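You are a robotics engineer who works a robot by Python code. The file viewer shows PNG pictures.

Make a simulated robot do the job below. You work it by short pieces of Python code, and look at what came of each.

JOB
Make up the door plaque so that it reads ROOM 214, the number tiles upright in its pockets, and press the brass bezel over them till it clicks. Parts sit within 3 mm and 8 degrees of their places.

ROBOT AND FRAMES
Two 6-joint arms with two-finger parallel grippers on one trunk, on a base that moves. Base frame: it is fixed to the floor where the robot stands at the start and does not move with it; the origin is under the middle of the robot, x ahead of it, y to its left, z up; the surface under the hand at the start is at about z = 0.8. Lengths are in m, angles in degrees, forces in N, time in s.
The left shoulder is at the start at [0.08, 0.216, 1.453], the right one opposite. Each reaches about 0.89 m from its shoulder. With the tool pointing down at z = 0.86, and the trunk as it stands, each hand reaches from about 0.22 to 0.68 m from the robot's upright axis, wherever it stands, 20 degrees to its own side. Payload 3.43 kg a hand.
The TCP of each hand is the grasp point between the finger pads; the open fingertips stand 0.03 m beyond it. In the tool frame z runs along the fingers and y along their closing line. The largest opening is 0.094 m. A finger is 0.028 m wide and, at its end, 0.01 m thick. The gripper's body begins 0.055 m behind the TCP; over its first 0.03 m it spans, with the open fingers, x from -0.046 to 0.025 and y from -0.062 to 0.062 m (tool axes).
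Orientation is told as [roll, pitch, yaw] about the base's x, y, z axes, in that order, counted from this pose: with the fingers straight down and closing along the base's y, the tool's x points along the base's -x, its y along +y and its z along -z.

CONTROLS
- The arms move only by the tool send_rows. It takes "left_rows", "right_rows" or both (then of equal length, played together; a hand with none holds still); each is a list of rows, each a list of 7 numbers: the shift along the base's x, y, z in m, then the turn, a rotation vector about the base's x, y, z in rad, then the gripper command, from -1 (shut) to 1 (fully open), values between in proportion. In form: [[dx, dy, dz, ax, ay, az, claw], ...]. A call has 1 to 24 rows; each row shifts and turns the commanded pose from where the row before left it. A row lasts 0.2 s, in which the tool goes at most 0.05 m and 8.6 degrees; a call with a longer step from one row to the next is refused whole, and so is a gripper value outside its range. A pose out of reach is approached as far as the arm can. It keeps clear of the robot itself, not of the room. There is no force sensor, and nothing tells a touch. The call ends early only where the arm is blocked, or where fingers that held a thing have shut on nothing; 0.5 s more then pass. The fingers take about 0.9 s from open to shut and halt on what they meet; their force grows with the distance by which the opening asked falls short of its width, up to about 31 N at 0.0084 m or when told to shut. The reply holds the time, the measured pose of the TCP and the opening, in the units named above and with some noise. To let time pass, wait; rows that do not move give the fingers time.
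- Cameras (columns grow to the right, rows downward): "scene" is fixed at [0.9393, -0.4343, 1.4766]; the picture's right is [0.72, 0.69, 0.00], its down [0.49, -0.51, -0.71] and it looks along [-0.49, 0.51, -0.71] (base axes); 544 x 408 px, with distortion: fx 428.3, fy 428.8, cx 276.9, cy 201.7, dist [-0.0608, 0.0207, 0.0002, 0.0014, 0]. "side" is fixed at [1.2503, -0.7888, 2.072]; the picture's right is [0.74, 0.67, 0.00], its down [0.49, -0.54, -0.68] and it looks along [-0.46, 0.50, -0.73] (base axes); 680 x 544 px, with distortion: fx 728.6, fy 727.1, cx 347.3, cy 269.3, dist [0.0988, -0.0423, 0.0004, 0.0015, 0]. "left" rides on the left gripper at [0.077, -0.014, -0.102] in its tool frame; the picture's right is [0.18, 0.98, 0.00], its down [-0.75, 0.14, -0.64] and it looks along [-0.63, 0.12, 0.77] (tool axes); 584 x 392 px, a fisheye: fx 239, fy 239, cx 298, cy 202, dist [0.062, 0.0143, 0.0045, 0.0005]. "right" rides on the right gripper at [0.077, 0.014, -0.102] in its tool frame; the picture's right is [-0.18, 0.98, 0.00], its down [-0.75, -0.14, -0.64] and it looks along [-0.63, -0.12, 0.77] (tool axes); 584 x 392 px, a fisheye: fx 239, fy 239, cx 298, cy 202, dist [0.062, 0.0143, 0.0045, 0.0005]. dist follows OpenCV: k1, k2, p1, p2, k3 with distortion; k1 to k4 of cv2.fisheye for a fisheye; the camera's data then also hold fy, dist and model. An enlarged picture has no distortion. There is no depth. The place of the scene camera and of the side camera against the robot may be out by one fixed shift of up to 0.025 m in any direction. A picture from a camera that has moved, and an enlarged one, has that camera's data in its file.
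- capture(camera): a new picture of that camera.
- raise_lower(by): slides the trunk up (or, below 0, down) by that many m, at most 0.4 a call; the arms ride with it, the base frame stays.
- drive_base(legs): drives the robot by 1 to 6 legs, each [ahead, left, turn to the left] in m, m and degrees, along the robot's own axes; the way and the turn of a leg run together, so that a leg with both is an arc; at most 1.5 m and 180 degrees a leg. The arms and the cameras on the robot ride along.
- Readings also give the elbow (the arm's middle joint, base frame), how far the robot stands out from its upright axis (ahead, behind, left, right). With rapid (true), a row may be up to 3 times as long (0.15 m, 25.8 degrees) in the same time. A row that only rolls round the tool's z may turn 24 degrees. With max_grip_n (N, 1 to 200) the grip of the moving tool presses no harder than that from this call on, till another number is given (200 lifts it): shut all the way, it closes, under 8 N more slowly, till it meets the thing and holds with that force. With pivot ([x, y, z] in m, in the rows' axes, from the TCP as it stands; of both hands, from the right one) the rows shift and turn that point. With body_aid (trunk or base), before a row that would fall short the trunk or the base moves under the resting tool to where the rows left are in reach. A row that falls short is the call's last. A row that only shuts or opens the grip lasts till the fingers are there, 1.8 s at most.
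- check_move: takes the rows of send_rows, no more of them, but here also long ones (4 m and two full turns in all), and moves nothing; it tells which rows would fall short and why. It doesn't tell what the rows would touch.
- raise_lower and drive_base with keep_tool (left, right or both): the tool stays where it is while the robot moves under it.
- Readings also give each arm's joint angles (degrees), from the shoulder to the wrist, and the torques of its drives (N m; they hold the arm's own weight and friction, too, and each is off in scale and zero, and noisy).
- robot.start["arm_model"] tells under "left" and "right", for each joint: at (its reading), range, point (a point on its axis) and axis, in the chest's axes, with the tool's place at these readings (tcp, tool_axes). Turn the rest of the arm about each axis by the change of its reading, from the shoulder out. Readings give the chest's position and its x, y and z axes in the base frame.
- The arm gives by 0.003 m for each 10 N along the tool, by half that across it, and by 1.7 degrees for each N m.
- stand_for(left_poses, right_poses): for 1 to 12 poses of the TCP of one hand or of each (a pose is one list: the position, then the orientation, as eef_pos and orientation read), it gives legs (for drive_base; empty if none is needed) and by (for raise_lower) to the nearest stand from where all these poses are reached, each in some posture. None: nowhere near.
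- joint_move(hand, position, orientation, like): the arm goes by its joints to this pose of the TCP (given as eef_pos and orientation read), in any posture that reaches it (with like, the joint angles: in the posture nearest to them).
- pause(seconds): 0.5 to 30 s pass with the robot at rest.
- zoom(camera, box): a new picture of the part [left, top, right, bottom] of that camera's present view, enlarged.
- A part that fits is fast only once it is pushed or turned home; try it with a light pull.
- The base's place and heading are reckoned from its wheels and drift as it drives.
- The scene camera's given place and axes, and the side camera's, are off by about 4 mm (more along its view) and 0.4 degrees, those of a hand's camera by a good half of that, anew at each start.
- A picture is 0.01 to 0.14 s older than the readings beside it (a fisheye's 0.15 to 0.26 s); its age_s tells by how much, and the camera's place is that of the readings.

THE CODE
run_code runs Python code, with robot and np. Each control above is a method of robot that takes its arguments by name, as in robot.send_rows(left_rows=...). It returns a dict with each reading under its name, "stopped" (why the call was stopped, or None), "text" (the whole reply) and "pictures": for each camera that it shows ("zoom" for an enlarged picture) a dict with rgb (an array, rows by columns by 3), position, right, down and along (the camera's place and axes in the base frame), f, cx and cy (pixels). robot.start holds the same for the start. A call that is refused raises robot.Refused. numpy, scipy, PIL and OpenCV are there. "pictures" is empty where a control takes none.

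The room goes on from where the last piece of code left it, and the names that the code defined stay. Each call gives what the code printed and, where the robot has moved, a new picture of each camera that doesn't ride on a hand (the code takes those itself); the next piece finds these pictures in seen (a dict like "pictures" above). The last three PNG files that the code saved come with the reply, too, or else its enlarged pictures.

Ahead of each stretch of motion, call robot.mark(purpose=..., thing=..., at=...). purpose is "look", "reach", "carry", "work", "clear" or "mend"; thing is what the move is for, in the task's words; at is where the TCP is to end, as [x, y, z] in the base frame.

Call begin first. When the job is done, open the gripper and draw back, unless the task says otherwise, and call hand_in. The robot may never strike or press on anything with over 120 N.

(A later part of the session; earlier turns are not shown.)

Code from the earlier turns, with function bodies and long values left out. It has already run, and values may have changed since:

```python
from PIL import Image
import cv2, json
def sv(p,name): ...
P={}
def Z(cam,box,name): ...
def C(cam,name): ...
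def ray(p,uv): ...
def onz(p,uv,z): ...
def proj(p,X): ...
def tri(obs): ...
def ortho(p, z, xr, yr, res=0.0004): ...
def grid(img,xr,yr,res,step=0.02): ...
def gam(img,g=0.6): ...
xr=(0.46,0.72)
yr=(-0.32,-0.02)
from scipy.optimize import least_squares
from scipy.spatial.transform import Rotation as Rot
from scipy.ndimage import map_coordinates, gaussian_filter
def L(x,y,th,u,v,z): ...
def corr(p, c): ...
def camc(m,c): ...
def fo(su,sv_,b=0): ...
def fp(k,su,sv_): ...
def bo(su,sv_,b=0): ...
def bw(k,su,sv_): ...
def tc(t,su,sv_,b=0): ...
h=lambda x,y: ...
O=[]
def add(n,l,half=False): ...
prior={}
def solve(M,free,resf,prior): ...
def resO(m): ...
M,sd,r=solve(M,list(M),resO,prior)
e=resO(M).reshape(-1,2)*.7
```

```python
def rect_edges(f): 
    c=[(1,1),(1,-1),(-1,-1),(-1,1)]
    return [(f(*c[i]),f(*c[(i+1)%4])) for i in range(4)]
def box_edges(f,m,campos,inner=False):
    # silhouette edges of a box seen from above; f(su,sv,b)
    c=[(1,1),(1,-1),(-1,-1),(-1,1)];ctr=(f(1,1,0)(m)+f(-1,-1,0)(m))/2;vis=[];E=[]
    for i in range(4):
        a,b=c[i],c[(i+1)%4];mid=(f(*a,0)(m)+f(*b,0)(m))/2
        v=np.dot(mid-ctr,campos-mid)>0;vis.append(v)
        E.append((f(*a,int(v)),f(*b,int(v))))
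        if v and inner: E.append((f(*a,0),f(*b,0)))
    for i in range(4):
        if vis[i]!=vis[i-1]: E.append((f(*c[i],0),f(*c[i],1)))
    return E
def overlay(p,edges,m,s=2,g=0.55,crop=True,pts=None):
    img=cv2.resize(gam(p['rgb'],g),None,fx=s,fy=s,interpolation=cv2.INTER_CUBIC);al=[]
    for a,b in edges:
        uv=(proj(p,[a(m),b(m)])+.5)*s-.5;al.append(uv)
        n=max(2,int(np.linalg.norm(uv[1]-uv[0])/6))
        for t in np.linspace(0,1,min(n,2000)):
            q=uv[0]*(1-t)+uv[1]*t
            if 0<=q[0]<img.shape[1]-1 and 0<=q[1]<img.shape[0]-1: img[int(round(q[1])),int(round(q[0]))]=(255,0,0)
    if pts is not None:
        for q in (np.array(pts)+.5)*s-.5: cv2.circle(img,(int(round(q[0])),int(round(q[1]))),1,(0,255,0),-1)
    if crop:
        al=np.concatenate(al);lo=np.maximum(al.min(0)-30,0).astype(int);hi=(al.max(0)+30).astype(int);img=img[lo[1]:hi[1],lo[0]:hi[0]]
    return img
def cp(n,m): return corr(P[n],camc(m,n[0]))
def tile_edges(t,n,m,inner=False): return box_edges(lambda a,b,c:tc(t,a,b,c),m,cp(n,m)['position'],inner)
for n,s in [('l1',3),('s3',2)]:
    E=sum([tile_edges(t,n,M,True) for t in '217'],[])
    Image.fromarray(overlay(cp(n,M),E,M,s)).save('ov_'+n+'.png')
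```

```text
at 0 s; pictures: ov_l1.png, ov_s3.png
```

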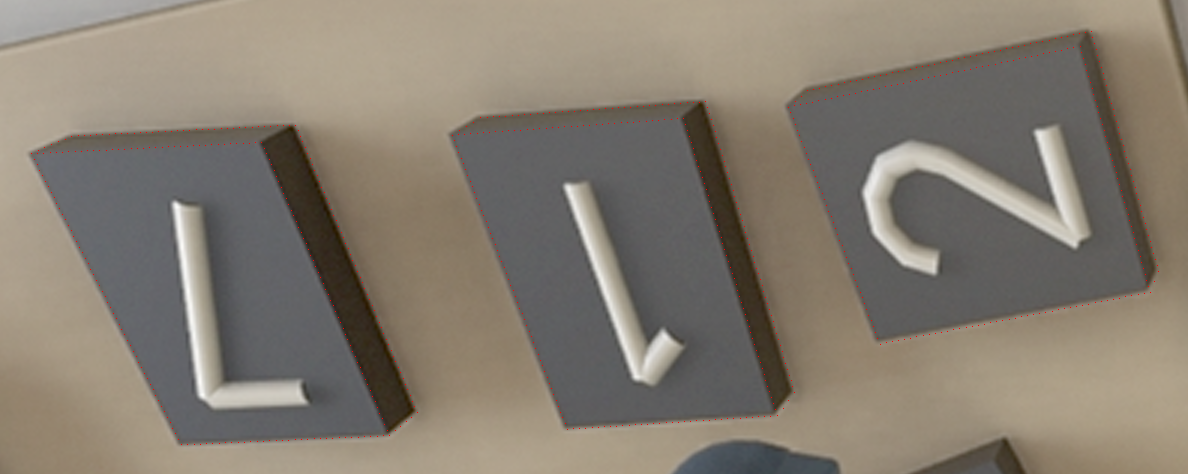

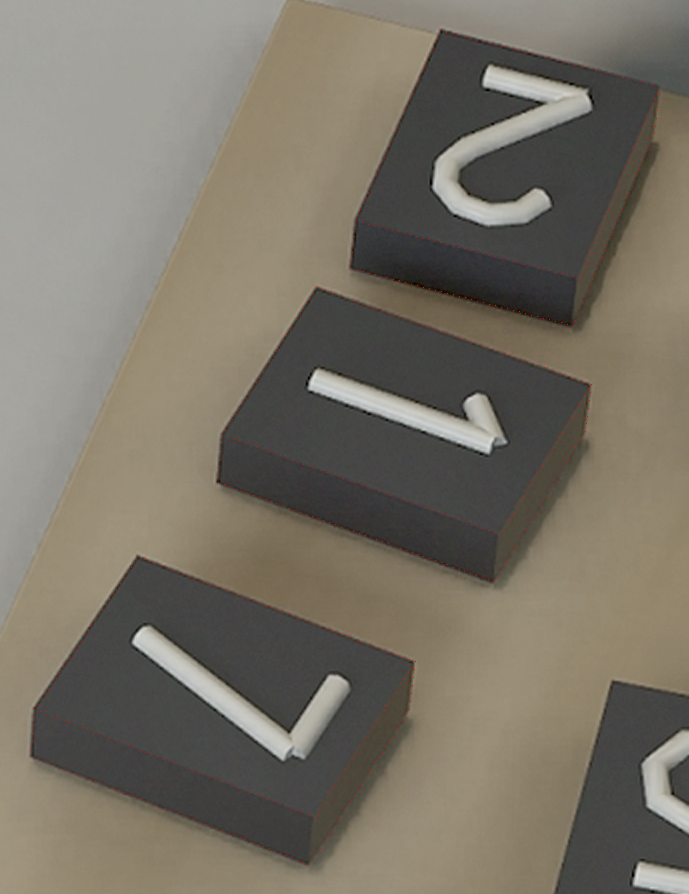

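```python
def find_edges(p,edges,m,w=4,step=4,trim=0.1,thr=1.0,sig=0.8,mask=None):
    img=gaussian_filter(p['rgb'].astype(float),(sig,sig,0));out=[]
    H,W=img.shape[:2]
    for e in edges:
        a,b=e[:2];t0,t1=(e[2] if len(e)>2 else (trim,1-trim))
        A,B=a(m),b(m);uv=proj(p,[A+(B-A)*t0,A+(B-A)*t1]);d=uv[1]-uv[0];l=np.linalg.norm(d)
        if l<6: continue
        d/=l;nn=np.array([-d[1],d[0]]);pts=[];ss=np.arange(-w,w+.01,0.25)
        for t in np.linspace(0,l,max(2,min(40,int(l/step)))):
            c=uv[0]+d*t
            if not(w+2<c[0]<W-w-3 and w+2<c[1]<H-w-3): continue
            if mask is not None and mask[int(c[1]),int(c[0])]: continue
            q=c[None,None]+ss[:,None,None]*nn+np.array([-2,-1,0,1,2])[None,:,None]*d
            pr=np.stack([map_coordinates(img[...,k],[q[...,1],q[...,0]],order=1).mean(1) for k in range(3)],-1)
            g=np.linalg.norm(np.gradient(gaussian_filter(pr,(2,0),mode='nearest'),0.25,axis=0),axis=1);i=np.argmax(g)
            if i<2 or i>len(ss)-3 or g[i]<thr: continue
            o=(g[i-1]-g[i+1])/(2*(g[i-1]-2*g[i]+g[i+1]));pts.append(c+nn*(ss[i]+o*.25))
        if len(pts)>=2:
            pts=np.array(pts)
            if len(pts)>=5:
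                tt=(pts-uv[0])@d;s_=(pts-uv[0])@nn
                from scipy.stats import theilslopes
                k=theilslopes(s_,tt)[0];r_=s_-k*tt;r_-=np.median(r_);pts=pts[np.abs(r_)<0.7]
            if len(pts)>=2: out.append((a,b,pts))
    return out
def eres(p,obs,m,sg=0.35):
    R=[]
    for a,b,pts in obs:
        uv=proj(p,[a(m),b(m)]);d=uv[1]-uv[0];d/=np.linalg.norm(d)
        R.append(((pts-uv[0])@np.array([-d[1],d[0]]))/sg/np.sqrt(max(1,len(pts)/3)))
    return np.concatenate(R) if R else np.zeros(0)
def frame_edges(n,m,ks=(1,0,-1)):
    pos=cp(n,m)['position'];E=box_edges(fo,m,pos)
    for k in ks:
        ctr=L(m['fx'],m['fy'],m['fth'],0,k*m['d'],m['zf'])
        for a,b in rect_edges(lambda s,t:fp(k,s,t)):
            mid=(a(m)+b(m))/2
            if np.dot(mid-ctr,pos-mid)>0 or n[0] in 'lr': E.append((a,b))
    return E
def bez_edges(n,m):
    pos=cp(n,m)['position'];E=box_edges(bo,m,pos)
    for k in (1,0,-1):
        ctr=(bw(k,1,1)(m)+bw(k,-1,-1)(m))/2
        for a,b in rect_edges(lambda s,t:bw(k,s,t)):
            mid=(a(m)+b(m))/2
            if np.dot(mid-ctr,pos-mid)>0: E.append((a,b))
    return E
Z('left',[170,72,265,140],'l2');Z('right',[470,80,572,150],'r4');Z('right',[475,135,535,195],'r5');Z('side',[390,245,500,330],'s4');Z('scene',[365,160,445,220],'z6');Z('left',[88,120,160,205],'l3');Z('right',[415,125,480,212],'r6')
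def allE(m):
    T=lambda ts,n:sum([tile_edges(t,n,m) for t in ts],[])
    return {'l1':T('217','l1'),'l2':T('21','l2'),'r4':T('217','r4'),'r5':T('4','r5'),'s3':T('217','s3'),'z3':T('217','z3'),'z6':T('4','z6'),
     's4':T('4','s4')+bez_edges('s4',m),'z4':bez_edges('z4',m),'r3':frame_edges('r3',m),'z5':frame_edges('z5',m),'s1':frame_edges('s1',m)}
for w in (6,3):
    OB={n:find_edges(cp(n,M),E,M,w=w) for n,E in allE(M).items()}
    M,sd,r=solve(M,list(M),lambda m:np.concatenate([eres(cp(n,m),o,m) for n,o in OB.items()]),prior)
for k in M: print(k,round(M[k],5),round(sd[k],4),end=' | ')
print({n:eres(cp(n,M),o,M).std().round(2) for n,o in OB.items()})
for n in ['l2','r4','r3']:
    Image.fromarray(overlay(cp(n,M),allE(M)[n],M,2,pts=np.concatenate([o[2] for o in OB[n]]))).save('ov_'+n+'.png')
```

```text
fx 0.57014 0.0019 | fy -0.17703 0.0017 | fth 21.27377 0.1008 | Hu 0.02603 0.0001 | Hv 0.07755 0.0004 | pu 0.02338 0.0001 | pv 0.01832 0.0001 | d 0.05157 0.0002 | zf 0.82792 0.0022 | hf 0.0027 0.0002 | zb 0.81376 0.0023 | tu 0.02304 0.0001 | tv 0.01791 0.0001 | th 0.01107 0.0001 | x2 0.5555 0.0019 | y2 0.29368 0.0014 | a2 -69.07532 0.1247 | x1 0.57838 0.0019 | y1 0.23844 0.0013 | a1 14.48637 0.144 | x4 0.71003 0.0022 | y4 0.26398 0.0014 | a4 115.98926 0.1278 | x7 0.59368 0.0019 | y7 0.17438 0.0012 | a7 13.48379 0.1695 | bx 0.69922 0.0022 | by 0.11898 0.0012 | ba -62.40493 0.1082 | bu 0.03028 0.0002 | bv 0.08053 0.0004 | bh 0.01382 0.0004 | wu 0.0201 0.0002 | wv 0.01534 0.0001 | lc0 0.00041 0.0015 | lc1 -0.00265 0.0018 | lc2 0.00255 0.0017 | lc3 0.00139 0.0022 | lc4 -0.00032 0.0017 | lc5 -0.00169 0.0016 | rc0 -0.00021 0.0014 | rc1 0.00337 0.0018 | rc2 -0.00303 0.0017 | rc3 0.00658 0.0009 | rc4 -0.00186 0.0012 | rc5 -0.00273 0.0014 | sc0 -5e-05 0.0027 | sc1 0.0233 0.0025 |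 sc2 0.01705 0.0071 | sc3 0.00453 0.001 | sc4 0.00244 0.0014 | sc5 0.00469 0.0013 | zc0 -0.00209 0.002 | zc1 0.01016 0.0022 | zc2 0.00136 0.0039 | zc3 0.00765 0.0009 | zc4 0.00526 0.0014 | zc5 0.00063 0.0013 | {'l1': np.float64(0.52), 'l2': np.float64(0.94), 'r4': np.float64(0.44), 'r5': np.float64(0.9), 's3': np.float64(1.68), 'z3': np.float64(1.67), 'z6': np.float64(0.39), 's4': np.float64(0.33), 'z4': np.float64(0.2), 'r3': np.float64(0.43), 'z5': np.float64(0.4), 's1': np.float64(0.44)}
at 0 s; pictures: ov_l2.png, ov_r4.png, ov_r3.png
```

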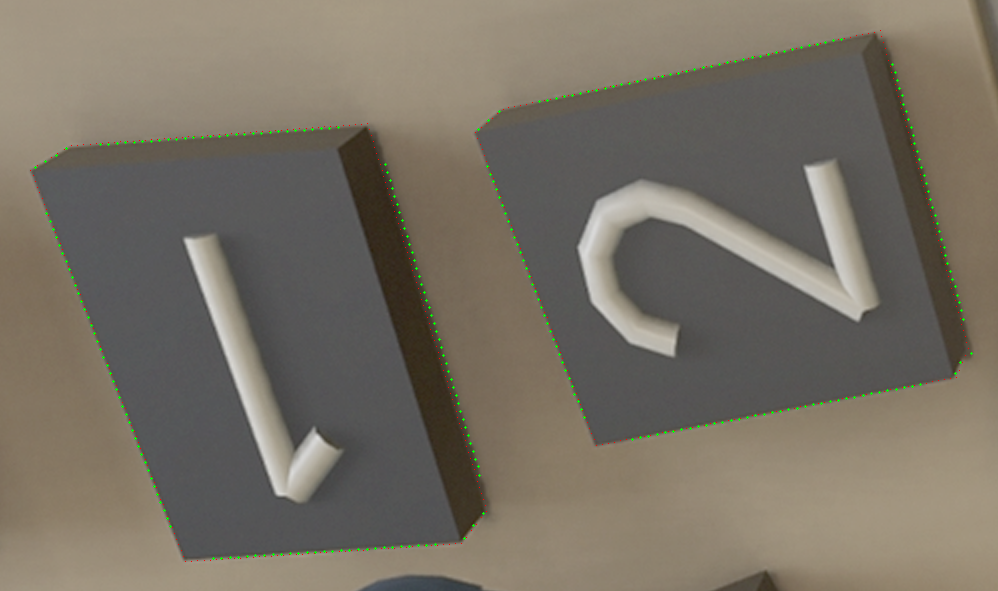

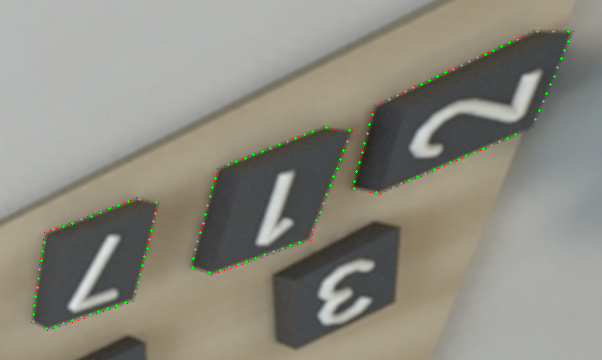

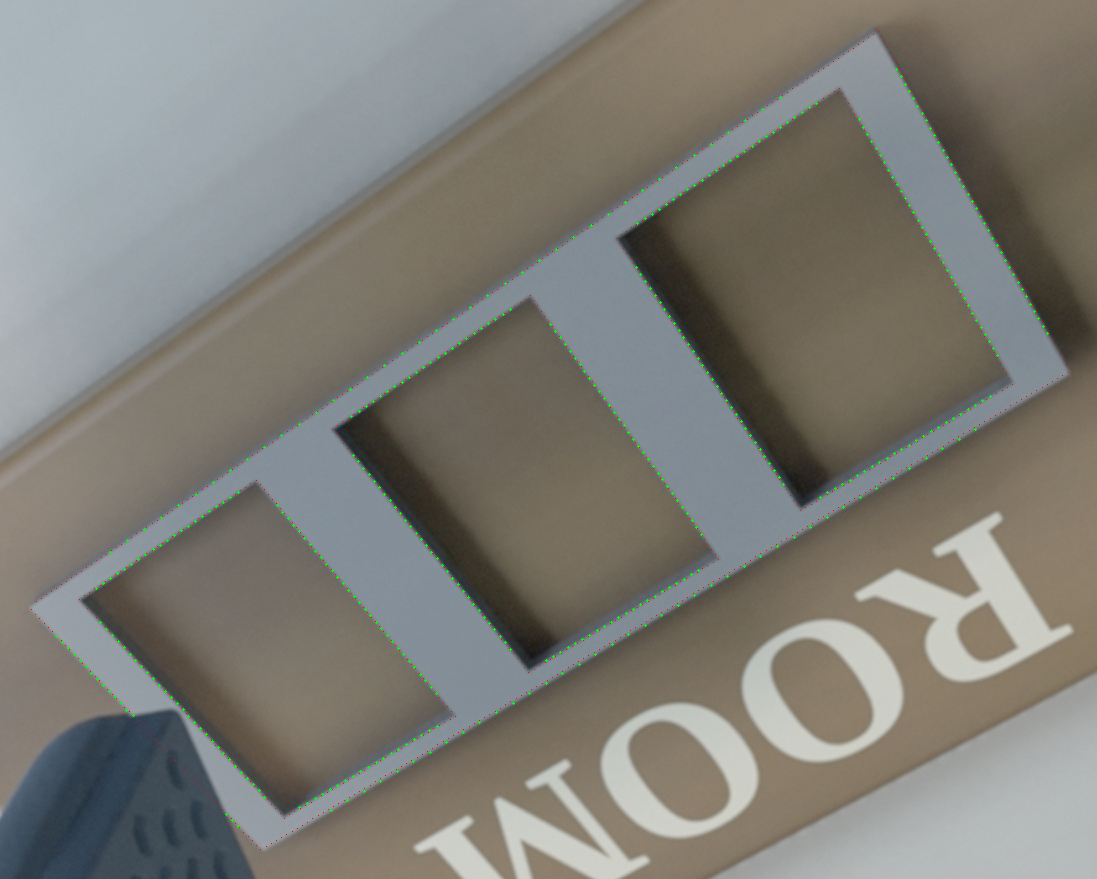

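```python
Z('side',[120,230,420,544],'s5')
Image.fromarray(gam(P['s5']['rgb'])).save('s5.png')
poses=[[0.556,0.294,0.848,0,0,-69],[0.556,0.294,0.91,0,0,-69],[0.579,0.239,0.848,0,0,14],[0.71,0.264,0.848,0,0,116],[0.70,0.119,0.848,0,0,28],
[0.551,-0.129,0.858,0,0,21],[0.589,-0.225,0.858,0,0,21],[0.57,-0.177,0.845,0,0,-69]]
print(robot.stand_for(left_poses=poses)['text'])
print(robot.stand_for(right_poses=poses)['text'])
for n in ['l0','l1','l2','r0','r3','r4']: print(n,P[n]['position'],P[n]['along'])
```

```text
legs: [[0.075, -0.15, 0.0], [0.0, 0.0, -15.0]]
by: -0.1
legs: [[0.0, 0.0, 60.0]]
by: -0.1
l0 [0.4625 0.3532 1.1233] [ 0.631   0.1189 -0.7666]
l1 [0.4625 0.3532 1.1233] [ 0.631   0.1189 -0.7666]
l2 [0.4625 0.3532 1.1233] [ 0.631   0.1189 -0.7666]
r0 [ 0.4507 -0.1011  1.1215] [ 0.6331 -0.1183 -0.765 ]
r3 [ 0.4507 -0.1011  1.1215] [ 0.6331 -0.1183 -0.765 ]
r4 [ 0.4507 -0.1011  1.1215] [ 0.6331 -0.1183 -0.765 ]
at 0 s; pictures: scene, side, s5.png
```

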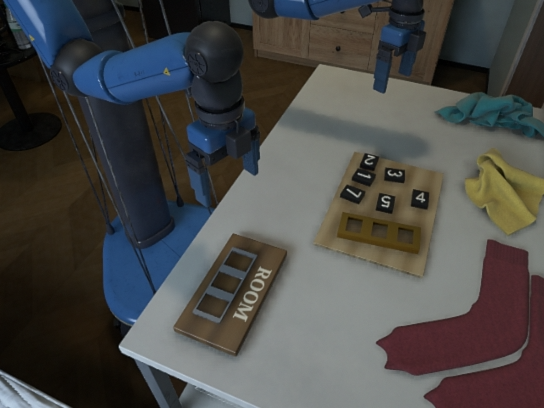

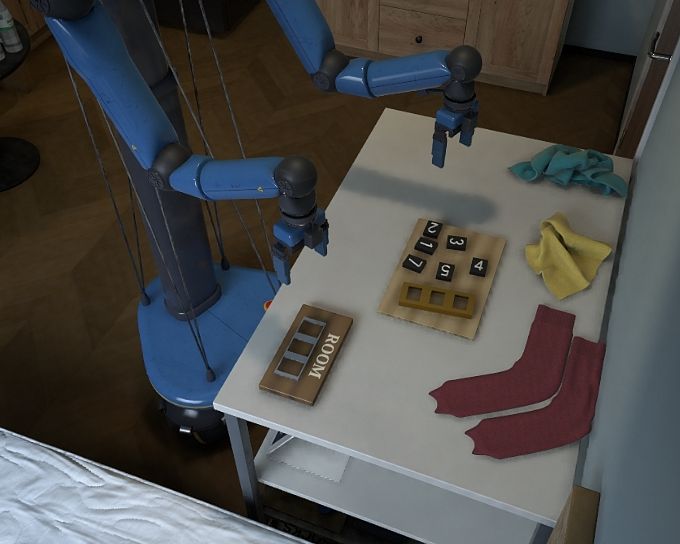

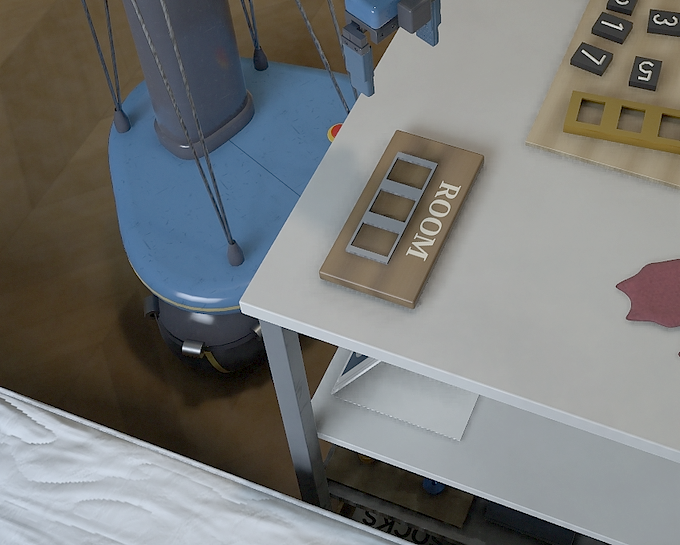

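```python
R0=np.diag([-1.,1,-1])
def Rof(o): return Rot.from_euler('xyz',o,degrees=True)
LOG=[]
cmd=dict(p=np.array([0.538,0.367,1.0213]),R=Rot.identity(),g=1.0)
def gcmd(gap): return float(np.clip(gap/0.094*2-1,-1,1))
def show(r):
    LOG.append({k:v for k,v in r.items() if k!='pictures'})
    print('t',r['t'],'stopped',r['stopped'],'\n pos',r['left_eef_pos'],r['left_orientation'],'gap',r['left_finger_gap'],'\n cmd',cmd['p'].round(4),cmd['R'].as_euler('xyz',degrees=True).round(2),'\n j',r['left_joint angles'],'tq',r['left_joint torques'],'\n chest',r['chest position'],r['robot x, y, heading'])
def rows_for(pts,Rs,gs):
    rows=[];p=cmd['p'];R=cmd['R']
    for q,Q,g in zip(pts,Rs,gs):
        rows.append([*map(float,q-p),*map(float,(Q*R.inv()).as_rotvec()),float(g)]);p=q;R=Q
    return rows
def plan(to,o=None,g=None,via=(),n=None,v=0.035,w=7.5):
    C=np.array([cmd['p'],*via,to],float);Q=cmd['R'] if o is None else Rof(o);rv=(Q*cmd['R'].inv()).as_rotvec()
    from scipy.special import comb
    k=len(C)-1;T=np.linspace(0,1,400);B=sum(comb(k,i)*(T**i*(1-T)**(k-i))[:,None]*C[i] for i in range(k+1))
    s=np.r_[0,np.cumsum(np.linalg.norm(np.diff(B,axis=0),axis=1))]+np.arange(400)*1e-12
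    if n is None: n=int(np.ceil(max(s[-1]/v,np.degrees(np.linalg.norm(rv))/w)))+1
    ww=np.ones(n)
    if n>2: ww[0]=.6;ww[-1]=.4
    f=np.cumsum(ww)/ww.sum()
    pts=[np.array([np.interp(a*s[-1],s,B[:,j]) for j in range(3)]) for a in f];Rs=[Rot.from_rotvec(rv*a)*cmd['R'] for a in f]
    g=cmd['g'] if g is None else g
    return pts,Rs,[g]*n
def run(pts,Rs,gs,**kw):
    r=robot.send_rows(left_rows=rows_for(pts,Rs,gs),**kw);cmd.update(p=pts[-1],R=Rs[-1],g=gs[-1]);show(r);return r
def go(to,o=None,g=None,via=(),n=None,v=0.035,**kw): return run(*plan(to,o,g,via,n,v),**kw)
robot.mark(purpose='reach',thing='number tile 2',at=[0.5555,0.2937,0.849])
r=go([0.5555,0.2937,0.90],[0,0,-69],gcmd(0.048),via=[[0.5555,0.2937,0.97]])
print(r['pictures'].keys())
C('left','l4')
print({a:b for a,b in P['l4'].items() if a!='rgb'})
```

```text
t 2.6 stopped None 
 pos [0.556, 0.2943, 0.8989] [0.0, 0.1, -69.1] gap 0.0475 
 cmd [0.5555 0.2937 0.9   ] [  0.   0. -69.] 
 j [9.3, 20.6, 0.0, 71.9, -0.2, -92.5, -78.3] tq [0.25, 21.35, -0.09, 8.51, -0.1, -0.11, -0.2] 
 chest [0.0004, -0.0011, 1.4526] [-0.0017, -0.0002, 0.1]
dict_keys([])
{'position': array([0.5157, 0.3619, 1.0011]), 'right': array([0.8523, 0.523 , 0.001 ]), 'down': array([ 0.4015, -0.6557,  0.6395]), 'along': array([ 0.3351, -0.5446, -0.7688]), 'f': 239.0, 'cx': 298.0, 'cy': 202.0, 'fy': 239.0, 'dist': array([0.062 , 0.0143, 0.0045, 0.0005]), 'model': 'fisheye', 'age_s': 0.251}
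at 3 s; pictures: scene, side, l4.png
```

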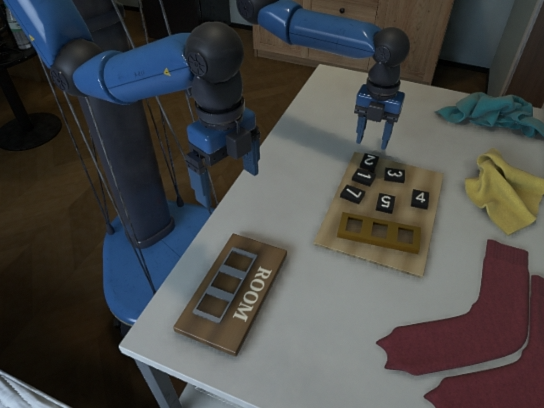

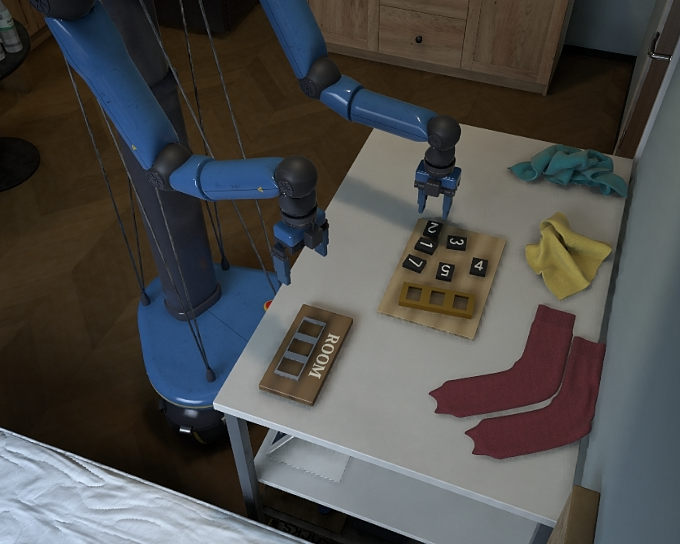

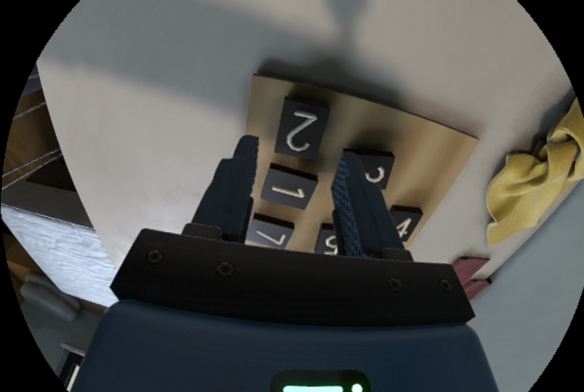

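```python
import time
for i in range(4):
    time.sleep(0.2);r=robot.capture(camera='left');print({k:v for k,v in r.items() if k!='pictures'},r['pictures']['left']['position'],r['pictures']['left']['along'])
Z('left',[230,80,370,220],'l5');Z('scene',[335,95,425,190],'z7');Z('right',[490,60,584,170],'r7')
E=tile_edges('2','l5',M,True)+tile_edges('1','l5',M,True)
Image.fromarray(overlay(cp('l5',M),E,M,2,crop=False)).save('l5.png')
print(P['l5']['position'],P['r7']['position'],P['r7']['along'])
```

```text
{'stopped': None, 'text': 'taken', 'taken': ''} [0.5157 0.3619 1.0011] [ 0.3351 -0.5446 -0.7688]
{'stopped': None, 'text': 'taken', 'taken': ''} [0.5157 0.3619 1.0011] [ 0.3351 -0.5446 -0.7688]
{'stopped': None, 'text': 'taken', 'taken': ''} [0.5157 0.3619 1.0011] [ 0.3351 -0.5446 -0.7688]
{'stopped': None, 'text': 'taken', 'taken': ''} [0.5157 0.3619 1.0011] [ 0.3351 -0.5446 -0.7688]
[0.5157 0.3619 1.0011] [ 0.451  -0.1012  1.1211] [ 0.6329 -0.1184 -0.7652]
at 3 s; pictures: z7.png, r7.png, l5.png
```

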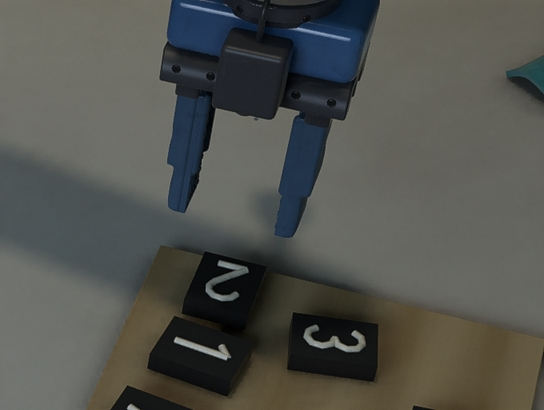

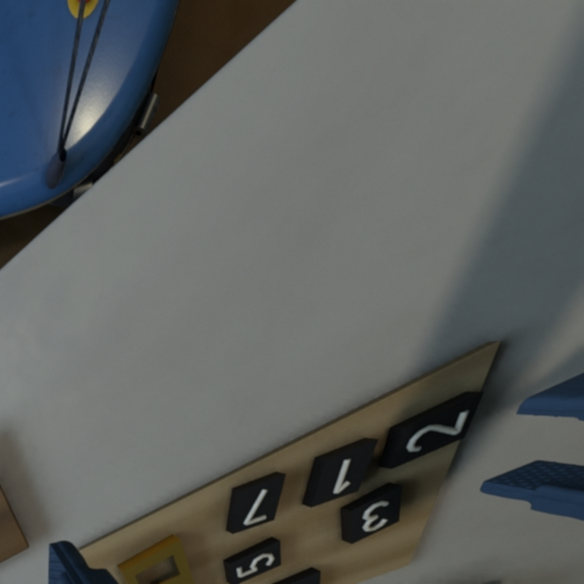

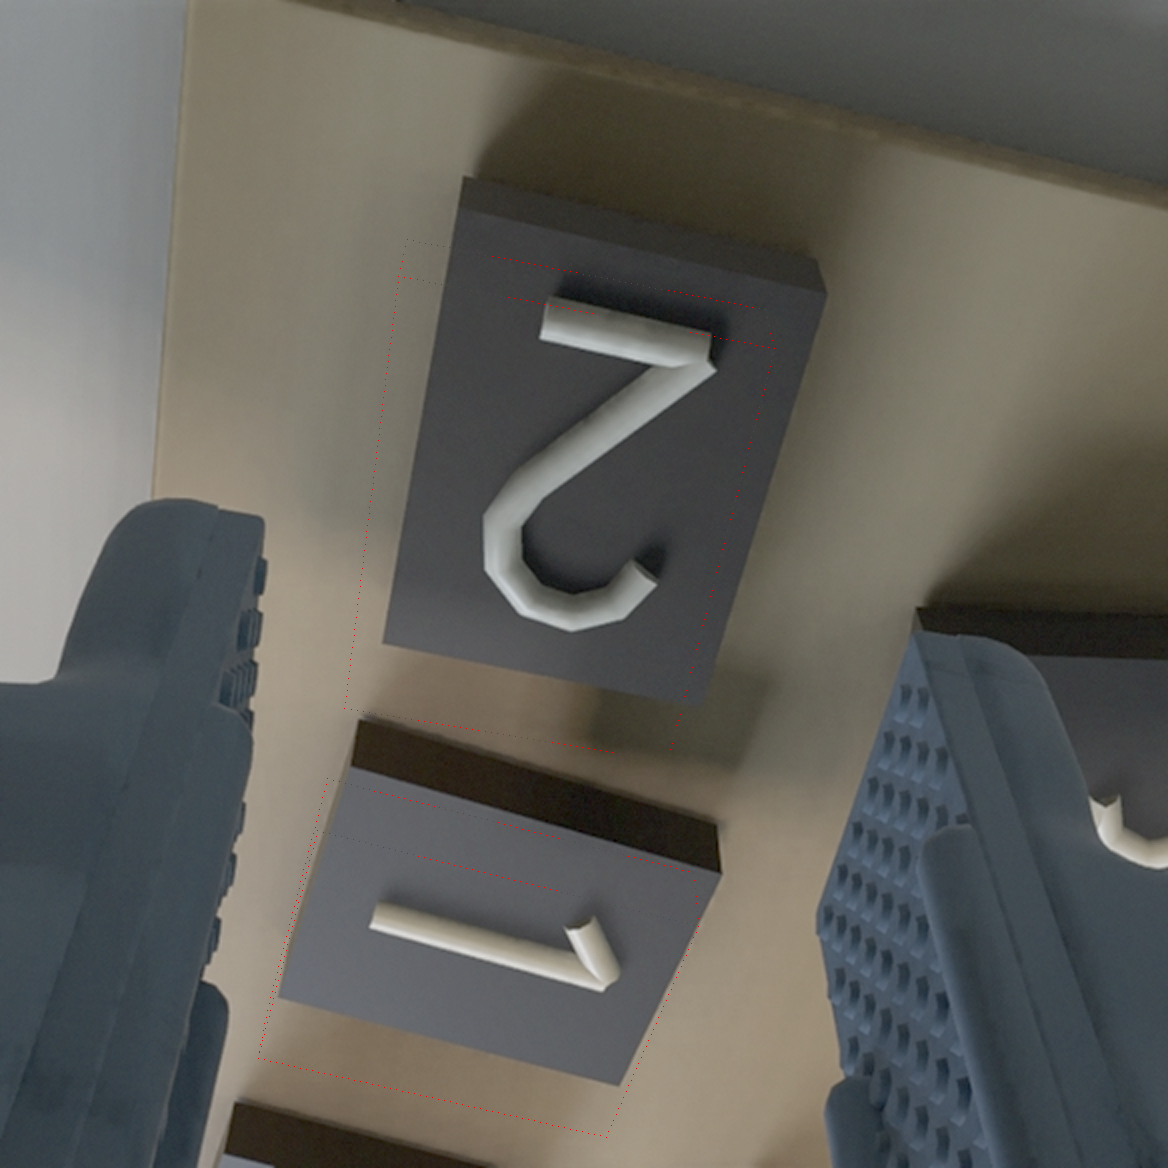

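```python
ST={n:'L0' for n in ['l0','l1','l2','l3']};ST.update({n:'L1' for n in ['l4','l5']});ST.update({n:'R0' for n in ['r0','r1','r2','r3','r4','r5','r6','r7']})
CAMT={'l':np.array([0.077,-0.014,-0.102]),'r':np.array([0.077,0.014,-0.102])}
def axes(p):
    A=np.stack([p['right'],p['down'],p['along']],1);U,_,Vt=np.linalg.svd(A);return U@Vt
for n,rd in [('l0',robot.start),('l4',LOG[0])]:
    Rt=Rof(rd['left_orientation']).as_matrix()@R0
    print(Rt.T@(P[n]['position']-rd['left_eef_pos']),(Rt.T@axes(P[n])).T.round(4))
def newst(s,sp=0.0005,sr=0.0012):
    for i in range(6): M[s+'_%d'%i]=0.;prior[s+'_%d'%i]=(0,sp if i<3 else sr)
for s in ['L0','L1','R0']: newst(s)
def cp(n,m):
    c=np.array(camc(m,n[0]))
    if n in ST: c=c+np.array([m[ST[n]+'_%d'%i] for i in range(6)])
    return corr(P[n],c)
for c in 'lr':
    for i in range(6): prior[c+'c%d'%i]=(0,0.002 if i<3 else 0.004)
O=[o for o in O if o[0]!='l1']
add('l5',[(tc('2',-1,-1),(459,210)),(tc('2',-1,1),(827,293)),(tc('2',1,1),(706,706)),(tc('2',1,-1),(383,642)),(tc('2',-1,-1,1),(464,176)),(tc('2',-1,1,1),(817,259)),
(tc('1',-1,1),(350,767)),(tc('1',1,1),(721,874)),(tc('1',1,-1),(620,1086)),(tc('1',-1,-1),(277,996)),(tc('1',-1,1,1),(359,719)),(tc('1',1,1,1),(717,824))],True)
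def top(t): return rect_edges(lambda a,b:tc(t,a,b))
Mold=dict(M)
OB={'l2':find_edges(cp('l2',M),top('2')+top('1'),M,w=8),'l1':find_edges(cp('l1',M),top('7'),M,w=4)}
M,sd,r=solve(M,list(M),lambda m:np.concatenate([eres(cp(n,m),o,m) for n,o in OB.items()]+[(proj(cp(n,m),f(m))[0]-uv)/0.7 for n,f,uv in O]),prior)
for k in M: print(k,round(M[k],5),round(sd[k],4),end=' | ')
Z('left',[120,215,480,310],'l6');ST['l6']='L1'
```

```text
[ 0.07592238 -0.01437771 -0.10180773] [[ 0.1847  0.9828 -0.0024]
 [-0.7546  0.1402 -0.641 ]
 [-0.6297  0.1202  0.7675]]
[ 0.07770702 -0.01353295 -0.10206453] [[ 1.845e-01  9.828e-01 -7.000e-04]
 [-7.546e-01  1.412e-01 -6.408e-01]
 [-6.297e-01  1.188e-01  7.677e-01]]
fx 0.57717 0.0017 | fy -0.18269 0.003 | fth 21.10875 0.1533 | Hu 0.02669 0.0002 | Hv 0.07858 0.0005 | pu 0.0236 0.0001 | pv 0.01847 0.0001 | d 0.05232 0.0003 | zf 0.82323 0.0028 | hf 0.00399 0.0004 | zb 0.80887 0.0028 | tu 0.02303 0.0001 | tv 0.01837 0.0001 | th 0.01048 0.0001 | x2 0.56365 0.0013 | y2 0.29374 0.0014 | a2 -69.20692 0.1954 | x1 0.58674 0.0014 | y1 0.23825 0.0015 | a1 14.28545 0.2011 | x4 0.72061 0.0018 | y4 0.26429 0.0016 | a4 116.11359 0.41 | x7 0.60181 0.0014 | y7 0.17336 0.0016 | a7 13.20902 0.237 | bx 0.70945 0.0018 | by 0.11732 0.0018 | ba -62.45564 0.1839 | bu 0.03023 0.0002 | bv 0.08177 0.0005 | bh 0.01447 0.0003 | wu 0.02038 0.0002 | wv 0.0155 0.0001 | lc0 0.00457 0.0015 | lc1 0.0028 0.0017 | lc2 0.00818 0.0021 | lc3 0.00442 0.0031 | lc4 -0.00265 0.0037 | lc5 -0.00726 0.0031 | rc0 -0.00365 0.0026 | rc1 0.00512 0.0022 | rc2 0.001 0.0017 | rc3 -0.0012 0.003 | rc4 -0.00296 0.0024 | rc5 0.00053 0.0024 | sc0 0.00477 0.0046 | sc1 0.0196 0.0044 | sc2 -0.01297 0.0094 | sc3 -0.0025 0.0022 | sc4 0.00119 0.0025 | sc5 0.00651 0.0024 | zc0 0.00363 0.0029 | zc1 0.01154 0.003 |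 zc2 -0.01657 0.0053 | zc3 0.00061 0.0019 | zc4 0.00179 0.0023 | zc5 0.00351 0.0023 | L0_0 0.0006 0.0006 | L0_1 -0.00095 0.0008 | L0_2 0.00661 0.0016 | L0_3 0.00296 0.0022 | L0_4 -0.01779 0.0045 | L0_5 0.00313 0.0024 | L1_0 -0.00035 0.0005 | L1_1 0.00151 0.0011 | L1_2 -0.00118 0.001 | L1_3 -0.00195 0.0017 | L1_4 0.00486 0.0035 | L1_5 -0.02398 0.004 | R0_0 -0.00017 0.0005 | R0_1 0.0002 0.0005 | R0_2 6e-05 0.0005 | R0_3 -0.00011 0.0012 | R0_4 -0.00025 0.0012 | R0_5 5e-05 0.0012 |
at 3 s; pictures: l6.png
```

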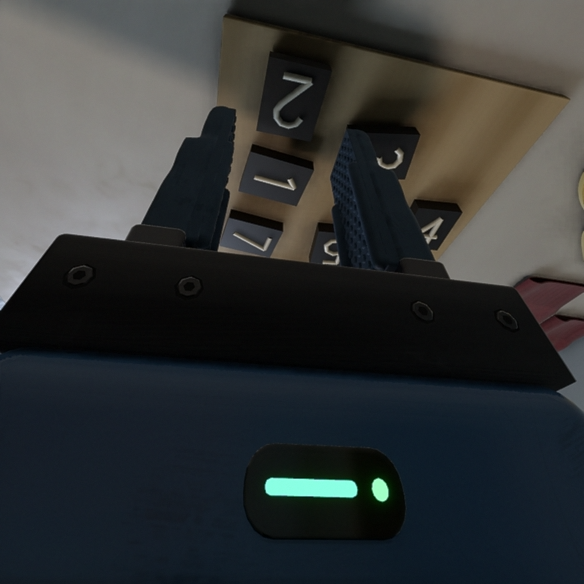

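```python
print(P['l5']['age_s'])
r=robot.pause(seconds=0.5);show(r)
M=dict(Mold)
Z('left',[230,80,370,220],'l5');print(P['l5']['position'],P['l5']['along'],P['l5']['age_s'])
E=tile_edges('2','l5',M,True)+tile_edges('1','l5',M,True)
Image.fromarray(overlay(cp('l5',M),E,M,2,crop=False)).save('l5.png')
```

```text
0.251
t 3.1 stopped None 
 pos [0.5558, 0.2945, 0.899] [0.1, 0.1, -68.9] gap 0.0475 
 cmd [0.5555 0.2937 0.9   ] [  0.   0. -69.] 
 j [9.3, 20.6, 0.0, 72.0, -0.2, -92.5, -78.2] tq [0.17, 21.43, -0.01, 8.38, -0.07, -0.15, -0.19] 
 chest [0.0005, -0.001, 1.4526] [-0.0017, -0.0002, 0.1]
[0.5154 0.362  1.0012] [ 0.3367 -0.5438 -0.7686] 0.226
at 3 s; pictures: scene, side, l5.png
```

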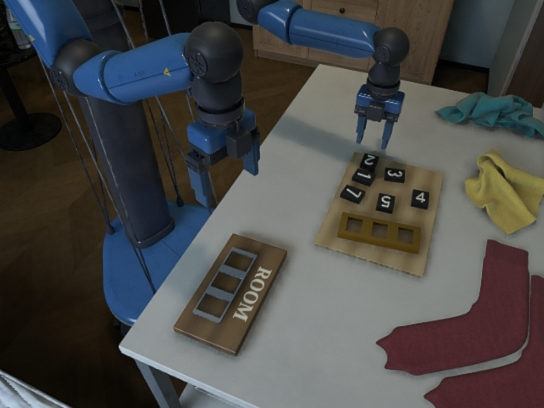

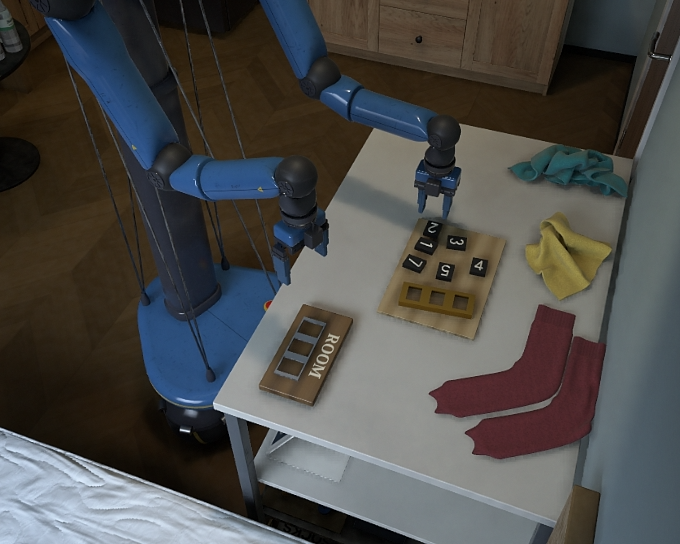

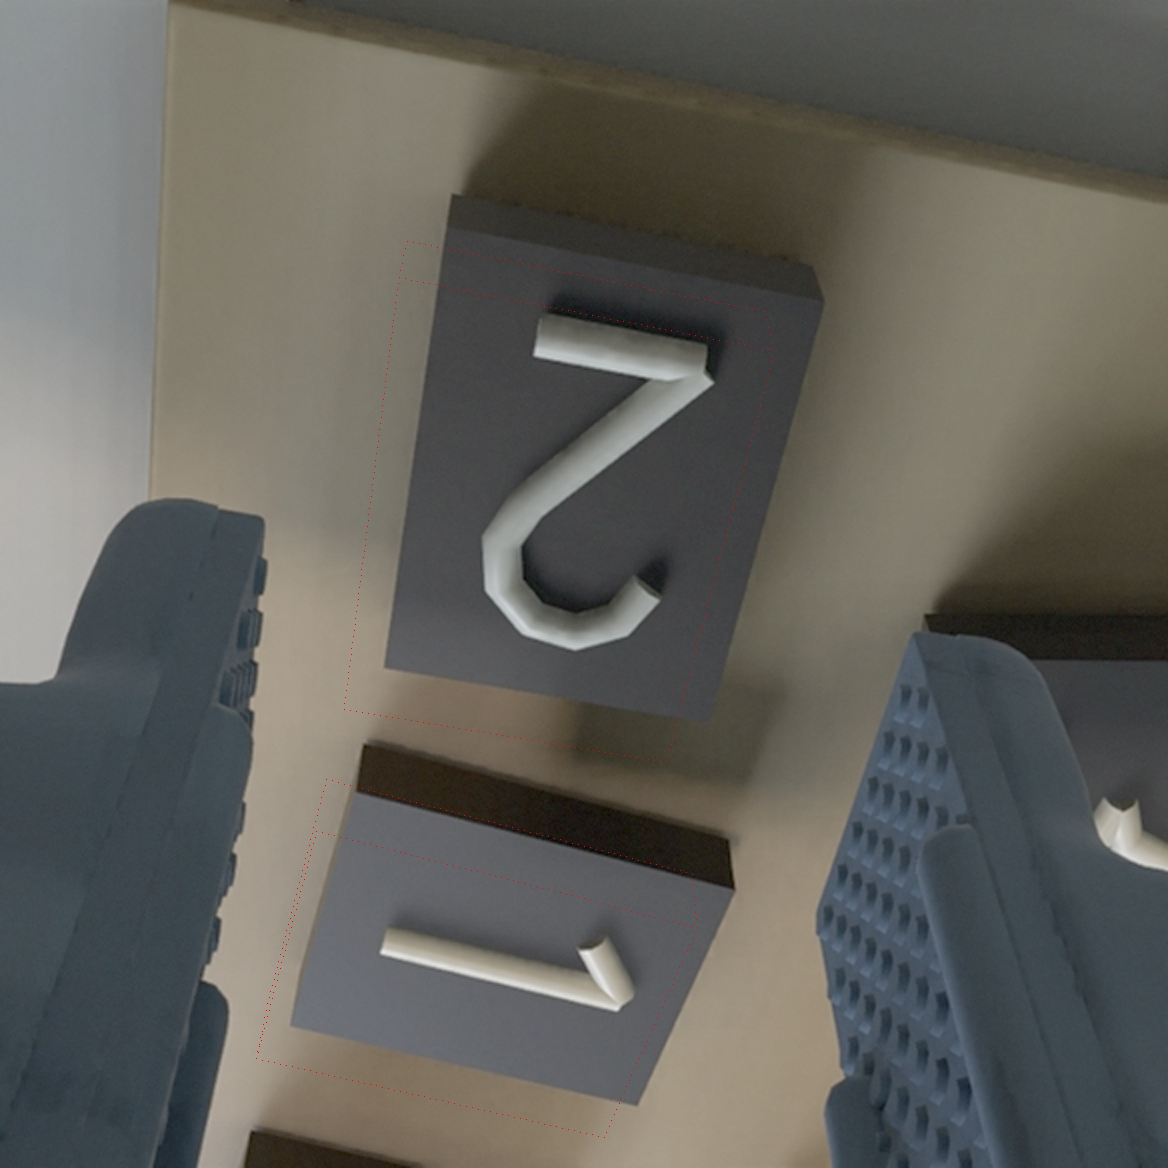

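```python
O=[o for o in O if o[0]!='l5']
add('l5',[(tc('2',-1,-1),(448,228)),(tc('2',-1,1),(823,299)),(tc('2',1,1),(711,720)),(tc('2',1,-1),(384,667)),(tc('2',-1,-1,1),(453,194)),(tc('2',-1,1,1),(813,265)),
(tc('1',-1,1),(355,791)),(tc('1',1,1),(735,888)),(tc('1',1,-1),(637,1105)),(tc('1',-1,-1),(290,1025)),(tc('1',-1,1,1),(363,744)),(tc('1',1,1,1),(729,838))],True)
for s in ['L0','L1','R0']: newst(s)
def toolcam(n,m):
    p=dict(P[n]);p.update(position=np.array([0.0769,-0.0142,-0.102]),right=np.array([0.1845,0.9828,0]),down=np.array([-0.7542,0.1416,-0.6412]),along=np.array([-0.6302,0.1183,0.7674]))
    return corr(p,camc(m,'l'))
M.update(fgx=0.005,fgd=0.0005);prior['fgd']=(0.0005,0.0007);prior['fgx']=(0.005,0.002)
FT=[('l5',-1,0.0475,h(263,517)),('l5',1,0.0475,h(915,631)),('l1',-1,0.0938,(371,349))]
def resF(m): return np.concatenate([(proj(toolcam(n,m),[m['fgx'],s*(g/2+m['fgd']),0.03])[0]-uv)/1.0 for n,s,g,uv in FT])
def resAll(m):
    cs={n:cp(n,m) for n in set(o[0] for o in O)|set(OB)}
    return np.concatenate([eres(cs[n],o,m) for n,o in OB.items()]+[(proj(cs[n],f(m))[0]-uv)/0.7 for n,f,uv in O])
M,sd,r=solve(M,list(M),resAll,prior)
def pm(M,sd,keys=None):
    print(' | '.join('%s %.5f (%.4f)'%(k,M[k],sd.get(k,0)) for k in (keys or M)))
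pm(M,sd);print(resF(M))
for n,s,g,uv in FT: print(onz(toolcam(n,M),uv,0.03))
M2,sd,r=solve(M,list(M),lambda m:np.r_[resAll(m),resF(m)],prior);pm(M2,sd);print(resF(M2))
```

```text
fx 0.57603 (0.0015) | fy -0.18230 (0.0029) | fth 21.22608 (0.1442) | Hu 0.02662 (0.0002) | Hv 0.07835 (0.0004) | pu 0.02353 (0.0001) | pv 0.01842 (0.0001) | d 0.05217 (0.0003) | zf 0.82426 (0.0026) | hf 0.00399 (0.0004) | zb 0.81007 (0.0027) | tu 0.02298 (0.0001) | tv 0.01832 (0.0001) | th 0.01040 (0.0001) | x2 0.56158 (0.0010) | y2 0.29268 (0.0012) | a2 -68.98566 (0.1804) | x1 0.58474 (0.0011) | y1 0.23739 (0.0012) | a1 14.50225 (0.1822) | x4 0.71814 (0.0015) | y4 0.26373 (0.0013) | a4 116.24792 (0.4055) | x7 0.59989 (0.0011) | y7 0.17275 (0.0014) | a7 13.37179 (0.2273) | bx 0.70733 (0.0015) | by 0.11712 (0.0017) | ba -62.31365 (0.1731) | bu 0.03014 (0.0002) | bv 0.08155 (0.0005) | bh 0.01443 (0.0003) | wu 0.02032 (0.0002) | wv 0.01546 (0.0001) | lc0 0.00305 (0.0012) | lc1 0.00210 (0.0016) | lc2 0.01018 (0.0020) | lc3 0.00756 (0.0032) | lc4 -0.01168 (0.0036) | lc5 -0.00546 (0.0024) | rc0 -0.00390 (0.0025) | rc1 0.00460 (0.0021) | rc2 0.00032 (0.0017) | rc3 -0.00104 (0.0030) | rc4 -0.00176 (0.0023) | rc5 -0.00087 (0.0023) | sc0 0.00541 (0.0046) | sc1 0.01762 (0.0043) | sc2 -0.00869 (0.0090) | sc3 -0.00300 (0.0022) | sc4 0.00001 (0.0024) | sc5 0.00460 (0.0023) | zc0 0.00365 (0.0028) | zc1 0.01001 (0.0029) | zc2 -0.01430 (0.0050) | zc3 0.00028 (0.0019) | zc4 0.00042 (0.0023) | zc5 0.00177 (0.0021) | L0_0 0.00051 (0.0006) | L0_1 -0.00077 (0.0007) | L0_2 0.00271 (0.0013) | L0_3 0.00224 (0.0018) | L0_4 -0.00538 (0.0030) | L0_5 0.00064 (0.0012) | L1_0 -0.00032 (0.0005) | L1_1 0.00106 (0.0008) | L1_2 -0.00100 (0.0008) | L1_3 -0.00130 (0.0014) | L1_4 0.00214 (0.0018) | L1_5 -0.00113 (0.0013) | R0_0 -0.00018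 (0.0005) | R0_1 0.00019 (0.0005) | R0_2 0.00002 (0.0005) | R0_3 -0.00009 (0.0012) | R0_4 -0.00015 (0.0012) | R0_5 -0.00008 (0.0012) | fgx 0.00500 (0.0020) | fgd 0.00050 (0.0007)
[-10.85335915  33.48755965 -24.87009677  30.50035351  -4.32826827
  22.78594865]
[ 0.01061402 -0.02304875  0.03      ]
[0.01074024 0.02647434 0.03      ]
[ 0.01054752 -0.04625815  0.03      ]
fx 0.57490 (0.0012) | fy -0.18279 (0.0028) | fth 21.18236 (0.1286) | Hu 0.02655 (0.0002) | Hv 0.07815 (0.0004) | pu 0.02347 (0.0001) | pv 0.01837 (0.0001) | d 0.05204 (0.0003) | zf 0.82489 (0.0020) | hf 0.00398 (0.0004) | zb 0.81069 (0.0019) | tu 0.02292 (0.0001) | tv 0.01827 (0.0001) | th 0.01038 (0.0001) | x2 0.56086 (0.0007) | y2 0.29100 (0.0008) | a2 -69.03597 (0.1601) | x1 0.58390 (0.0008) | y1 0.23583 (0.0010) | a1 14.45779 (0.1624) | x4 0.71699 (0.0013) | y4 0.26199 (0.0011) | a4 116.20279 (0.3996) | x7 0.59895 (0.0009) | y7 0.17135 (0.0012) | a7 13.33354 (0.2147) | bx 0.70609 (0.0013) | by 0.11578 (0.0015) | ba -62.36047 (0.1577) | bu 0.03006 (0.0002) | bv 0.08134 (0.0004) | bh 0.01439 (0.0003) | wu 0.02027 (0.0002) | wv 0.01542 (0.0001) | lc0 0.00126 (0.0006) | lc1 0.00262 (0.0012) | lc2 0.01087 (0.0011) | lc3 0.00809 (0.0034) | lc4 -0.01243 (0.0034) | lc5 -0.00444 (0.0019) | rc0 -0.00456 (0.0025) | rc1 0.00409 (0.0017) | rc2 0.00006 (0.0013) | rc3 -0.00084 (0.0030) | rc4 -0.00231 (0.0021) | rc5 -0.00042 (0.0022) | sc0 0.00345 (0.0043) | sc1 0.01726 (0.0042) | sc2 -0.00503 (0.0089) | sc3 -0.00308 (0.0022) | sc4 0.00044 (0.0023) | sc5 0.00523 (0.0021) | zc0 0.00196 (0.0026) | zc1 0.00966 (0.0027) | zc2 -0.01247 (0.0049) | zc3 0.00022 (0.0019) | zc4 0.00091 (0.0021) | zc5 0.00237 (0.0019) | L0_0 0.00053 (0.0006) | L0_1 -0.00148 (0.0010) | L0_2 0.00173 (0.0009) | L0_3 0.00324 (0.0023) | L0_4 -0.00483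 (0.0028) | L0_5 0.00059 (0.0011) | L1_0 -0.00008 (0.0005) | L1_1 0.00164 (0.0009) | L1_2 -0.00100 (0.0007) | L1_3 -0.00155 (0.0015) | L1_4 0.00285 (0.0021) | L1_5 -0.00112 (0.0013) | R0_0 -0.00019 (0.0005) | R0_1 0.00018 (0.0005) | R0_2 0.00000 (0.0005) | R0_3 -0.00008 (0.0012) | R0_4 -0.00020 (0.0012) | R0_5 -0.00004 (0.0012) | fgx 0.00965 (0.0012) | fgd 0.00096 (0.0003)
[-0.0200893  -0.07641995 -0.21122869  0.28990001  0.05872177 -0.20099459]
at 3 s; pictures: none, as the robot has not moved
```

```python
C('left','l4')
def warp_to(src,dst):
    H,W=dst['rgb'].shape[:2];u,v=np.meshgrid(np.arange(W),np.arange(H))
    A=axes(dst);d=np.stack([(u-dst['cx'])/dst['f'],(v-dst['cy'])/dst['f'],np.ones_like(u)],-1).reshape(-1,3)@A.T
    uv=proj(corr(src,np.zeros(6)),src['position']+d).reshape(H,W,2).astype(np.float32)
    return cv2.remap(src['rgb'],uv[...,0],uv[...,1],cv2.INTER_CUBIC)
for a,b in [('l4','l5'),('l0','l1'),('l0','l2'),('l1','l2'),('r0','r3'),('r1','r3')]:
    w=cv2.cvtColor(warp_to(P[a],P[b]),cv2.COLOR_RGB2GRAY).astype(np.float32);g=cv2.cvtColor(P[b]['rgb'],cv2.COLOR_RGB2GRAY).astype(np.float32)
    w=gaussian_filter(w,1.5)-gaussian_filter(w,10);g=gaussian_filter(g,2.5)-gaussian_filter(g,10)
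    cc,W_=cv2.findTransformECC(g,w,np.eye(2,3,dtype=np.float32),cv2.MOTION_AFFINE)
    print(a,b,P[b]['f'],round(cc,3),W_[:,:2].round(4).ravel(),(W_@[292,292,1]-292).round(2))
Z('left',[330,100,490,250],'l6');Z('left',[235,60,345,170],'l7');ST['l7']='L1'
for n in ['l6','l7','l1']:
    Image.fromarray(cv2.resize(gam(P[n]['rgb']),None,fx=2,fy=2,interpolation=cv2.INTER_CUBIC)).save(n+'.png')
```

```text
l4 l5 904.3 0.962 [ 1.0006 -0.0014 -0.0021  1.0022] [-1.95 -1.51]
l0 l1 597.9 0.97 [ 9.996e-01  0.000e+00 -8.000e-04  9.994e-01] [-1.29 -1.04]
l0 l2 1183.8 0.942 [ 1.      0.0022 -0.0012  1.0006] [-3.63 -2.44]
l1 l2 1183.8 0.986 [ 1.0002e+00  5.0000e-04 -1.0000e-04  1.0001e+00] [-0.7  -0.16]
r0 r3 1043.4 0.931 [ 0.9989 -0.003  -0.0017  0.9995] [-1.55 -1.91]
r1 r3 1043.4 0.994 [ 1.0000e+00 -1.0000e-03 -0.0000e+00  1.0005e+00] [ 0.05 -0.23]
at 3 s; pictures: l6.png, l7.png, l1.png
```

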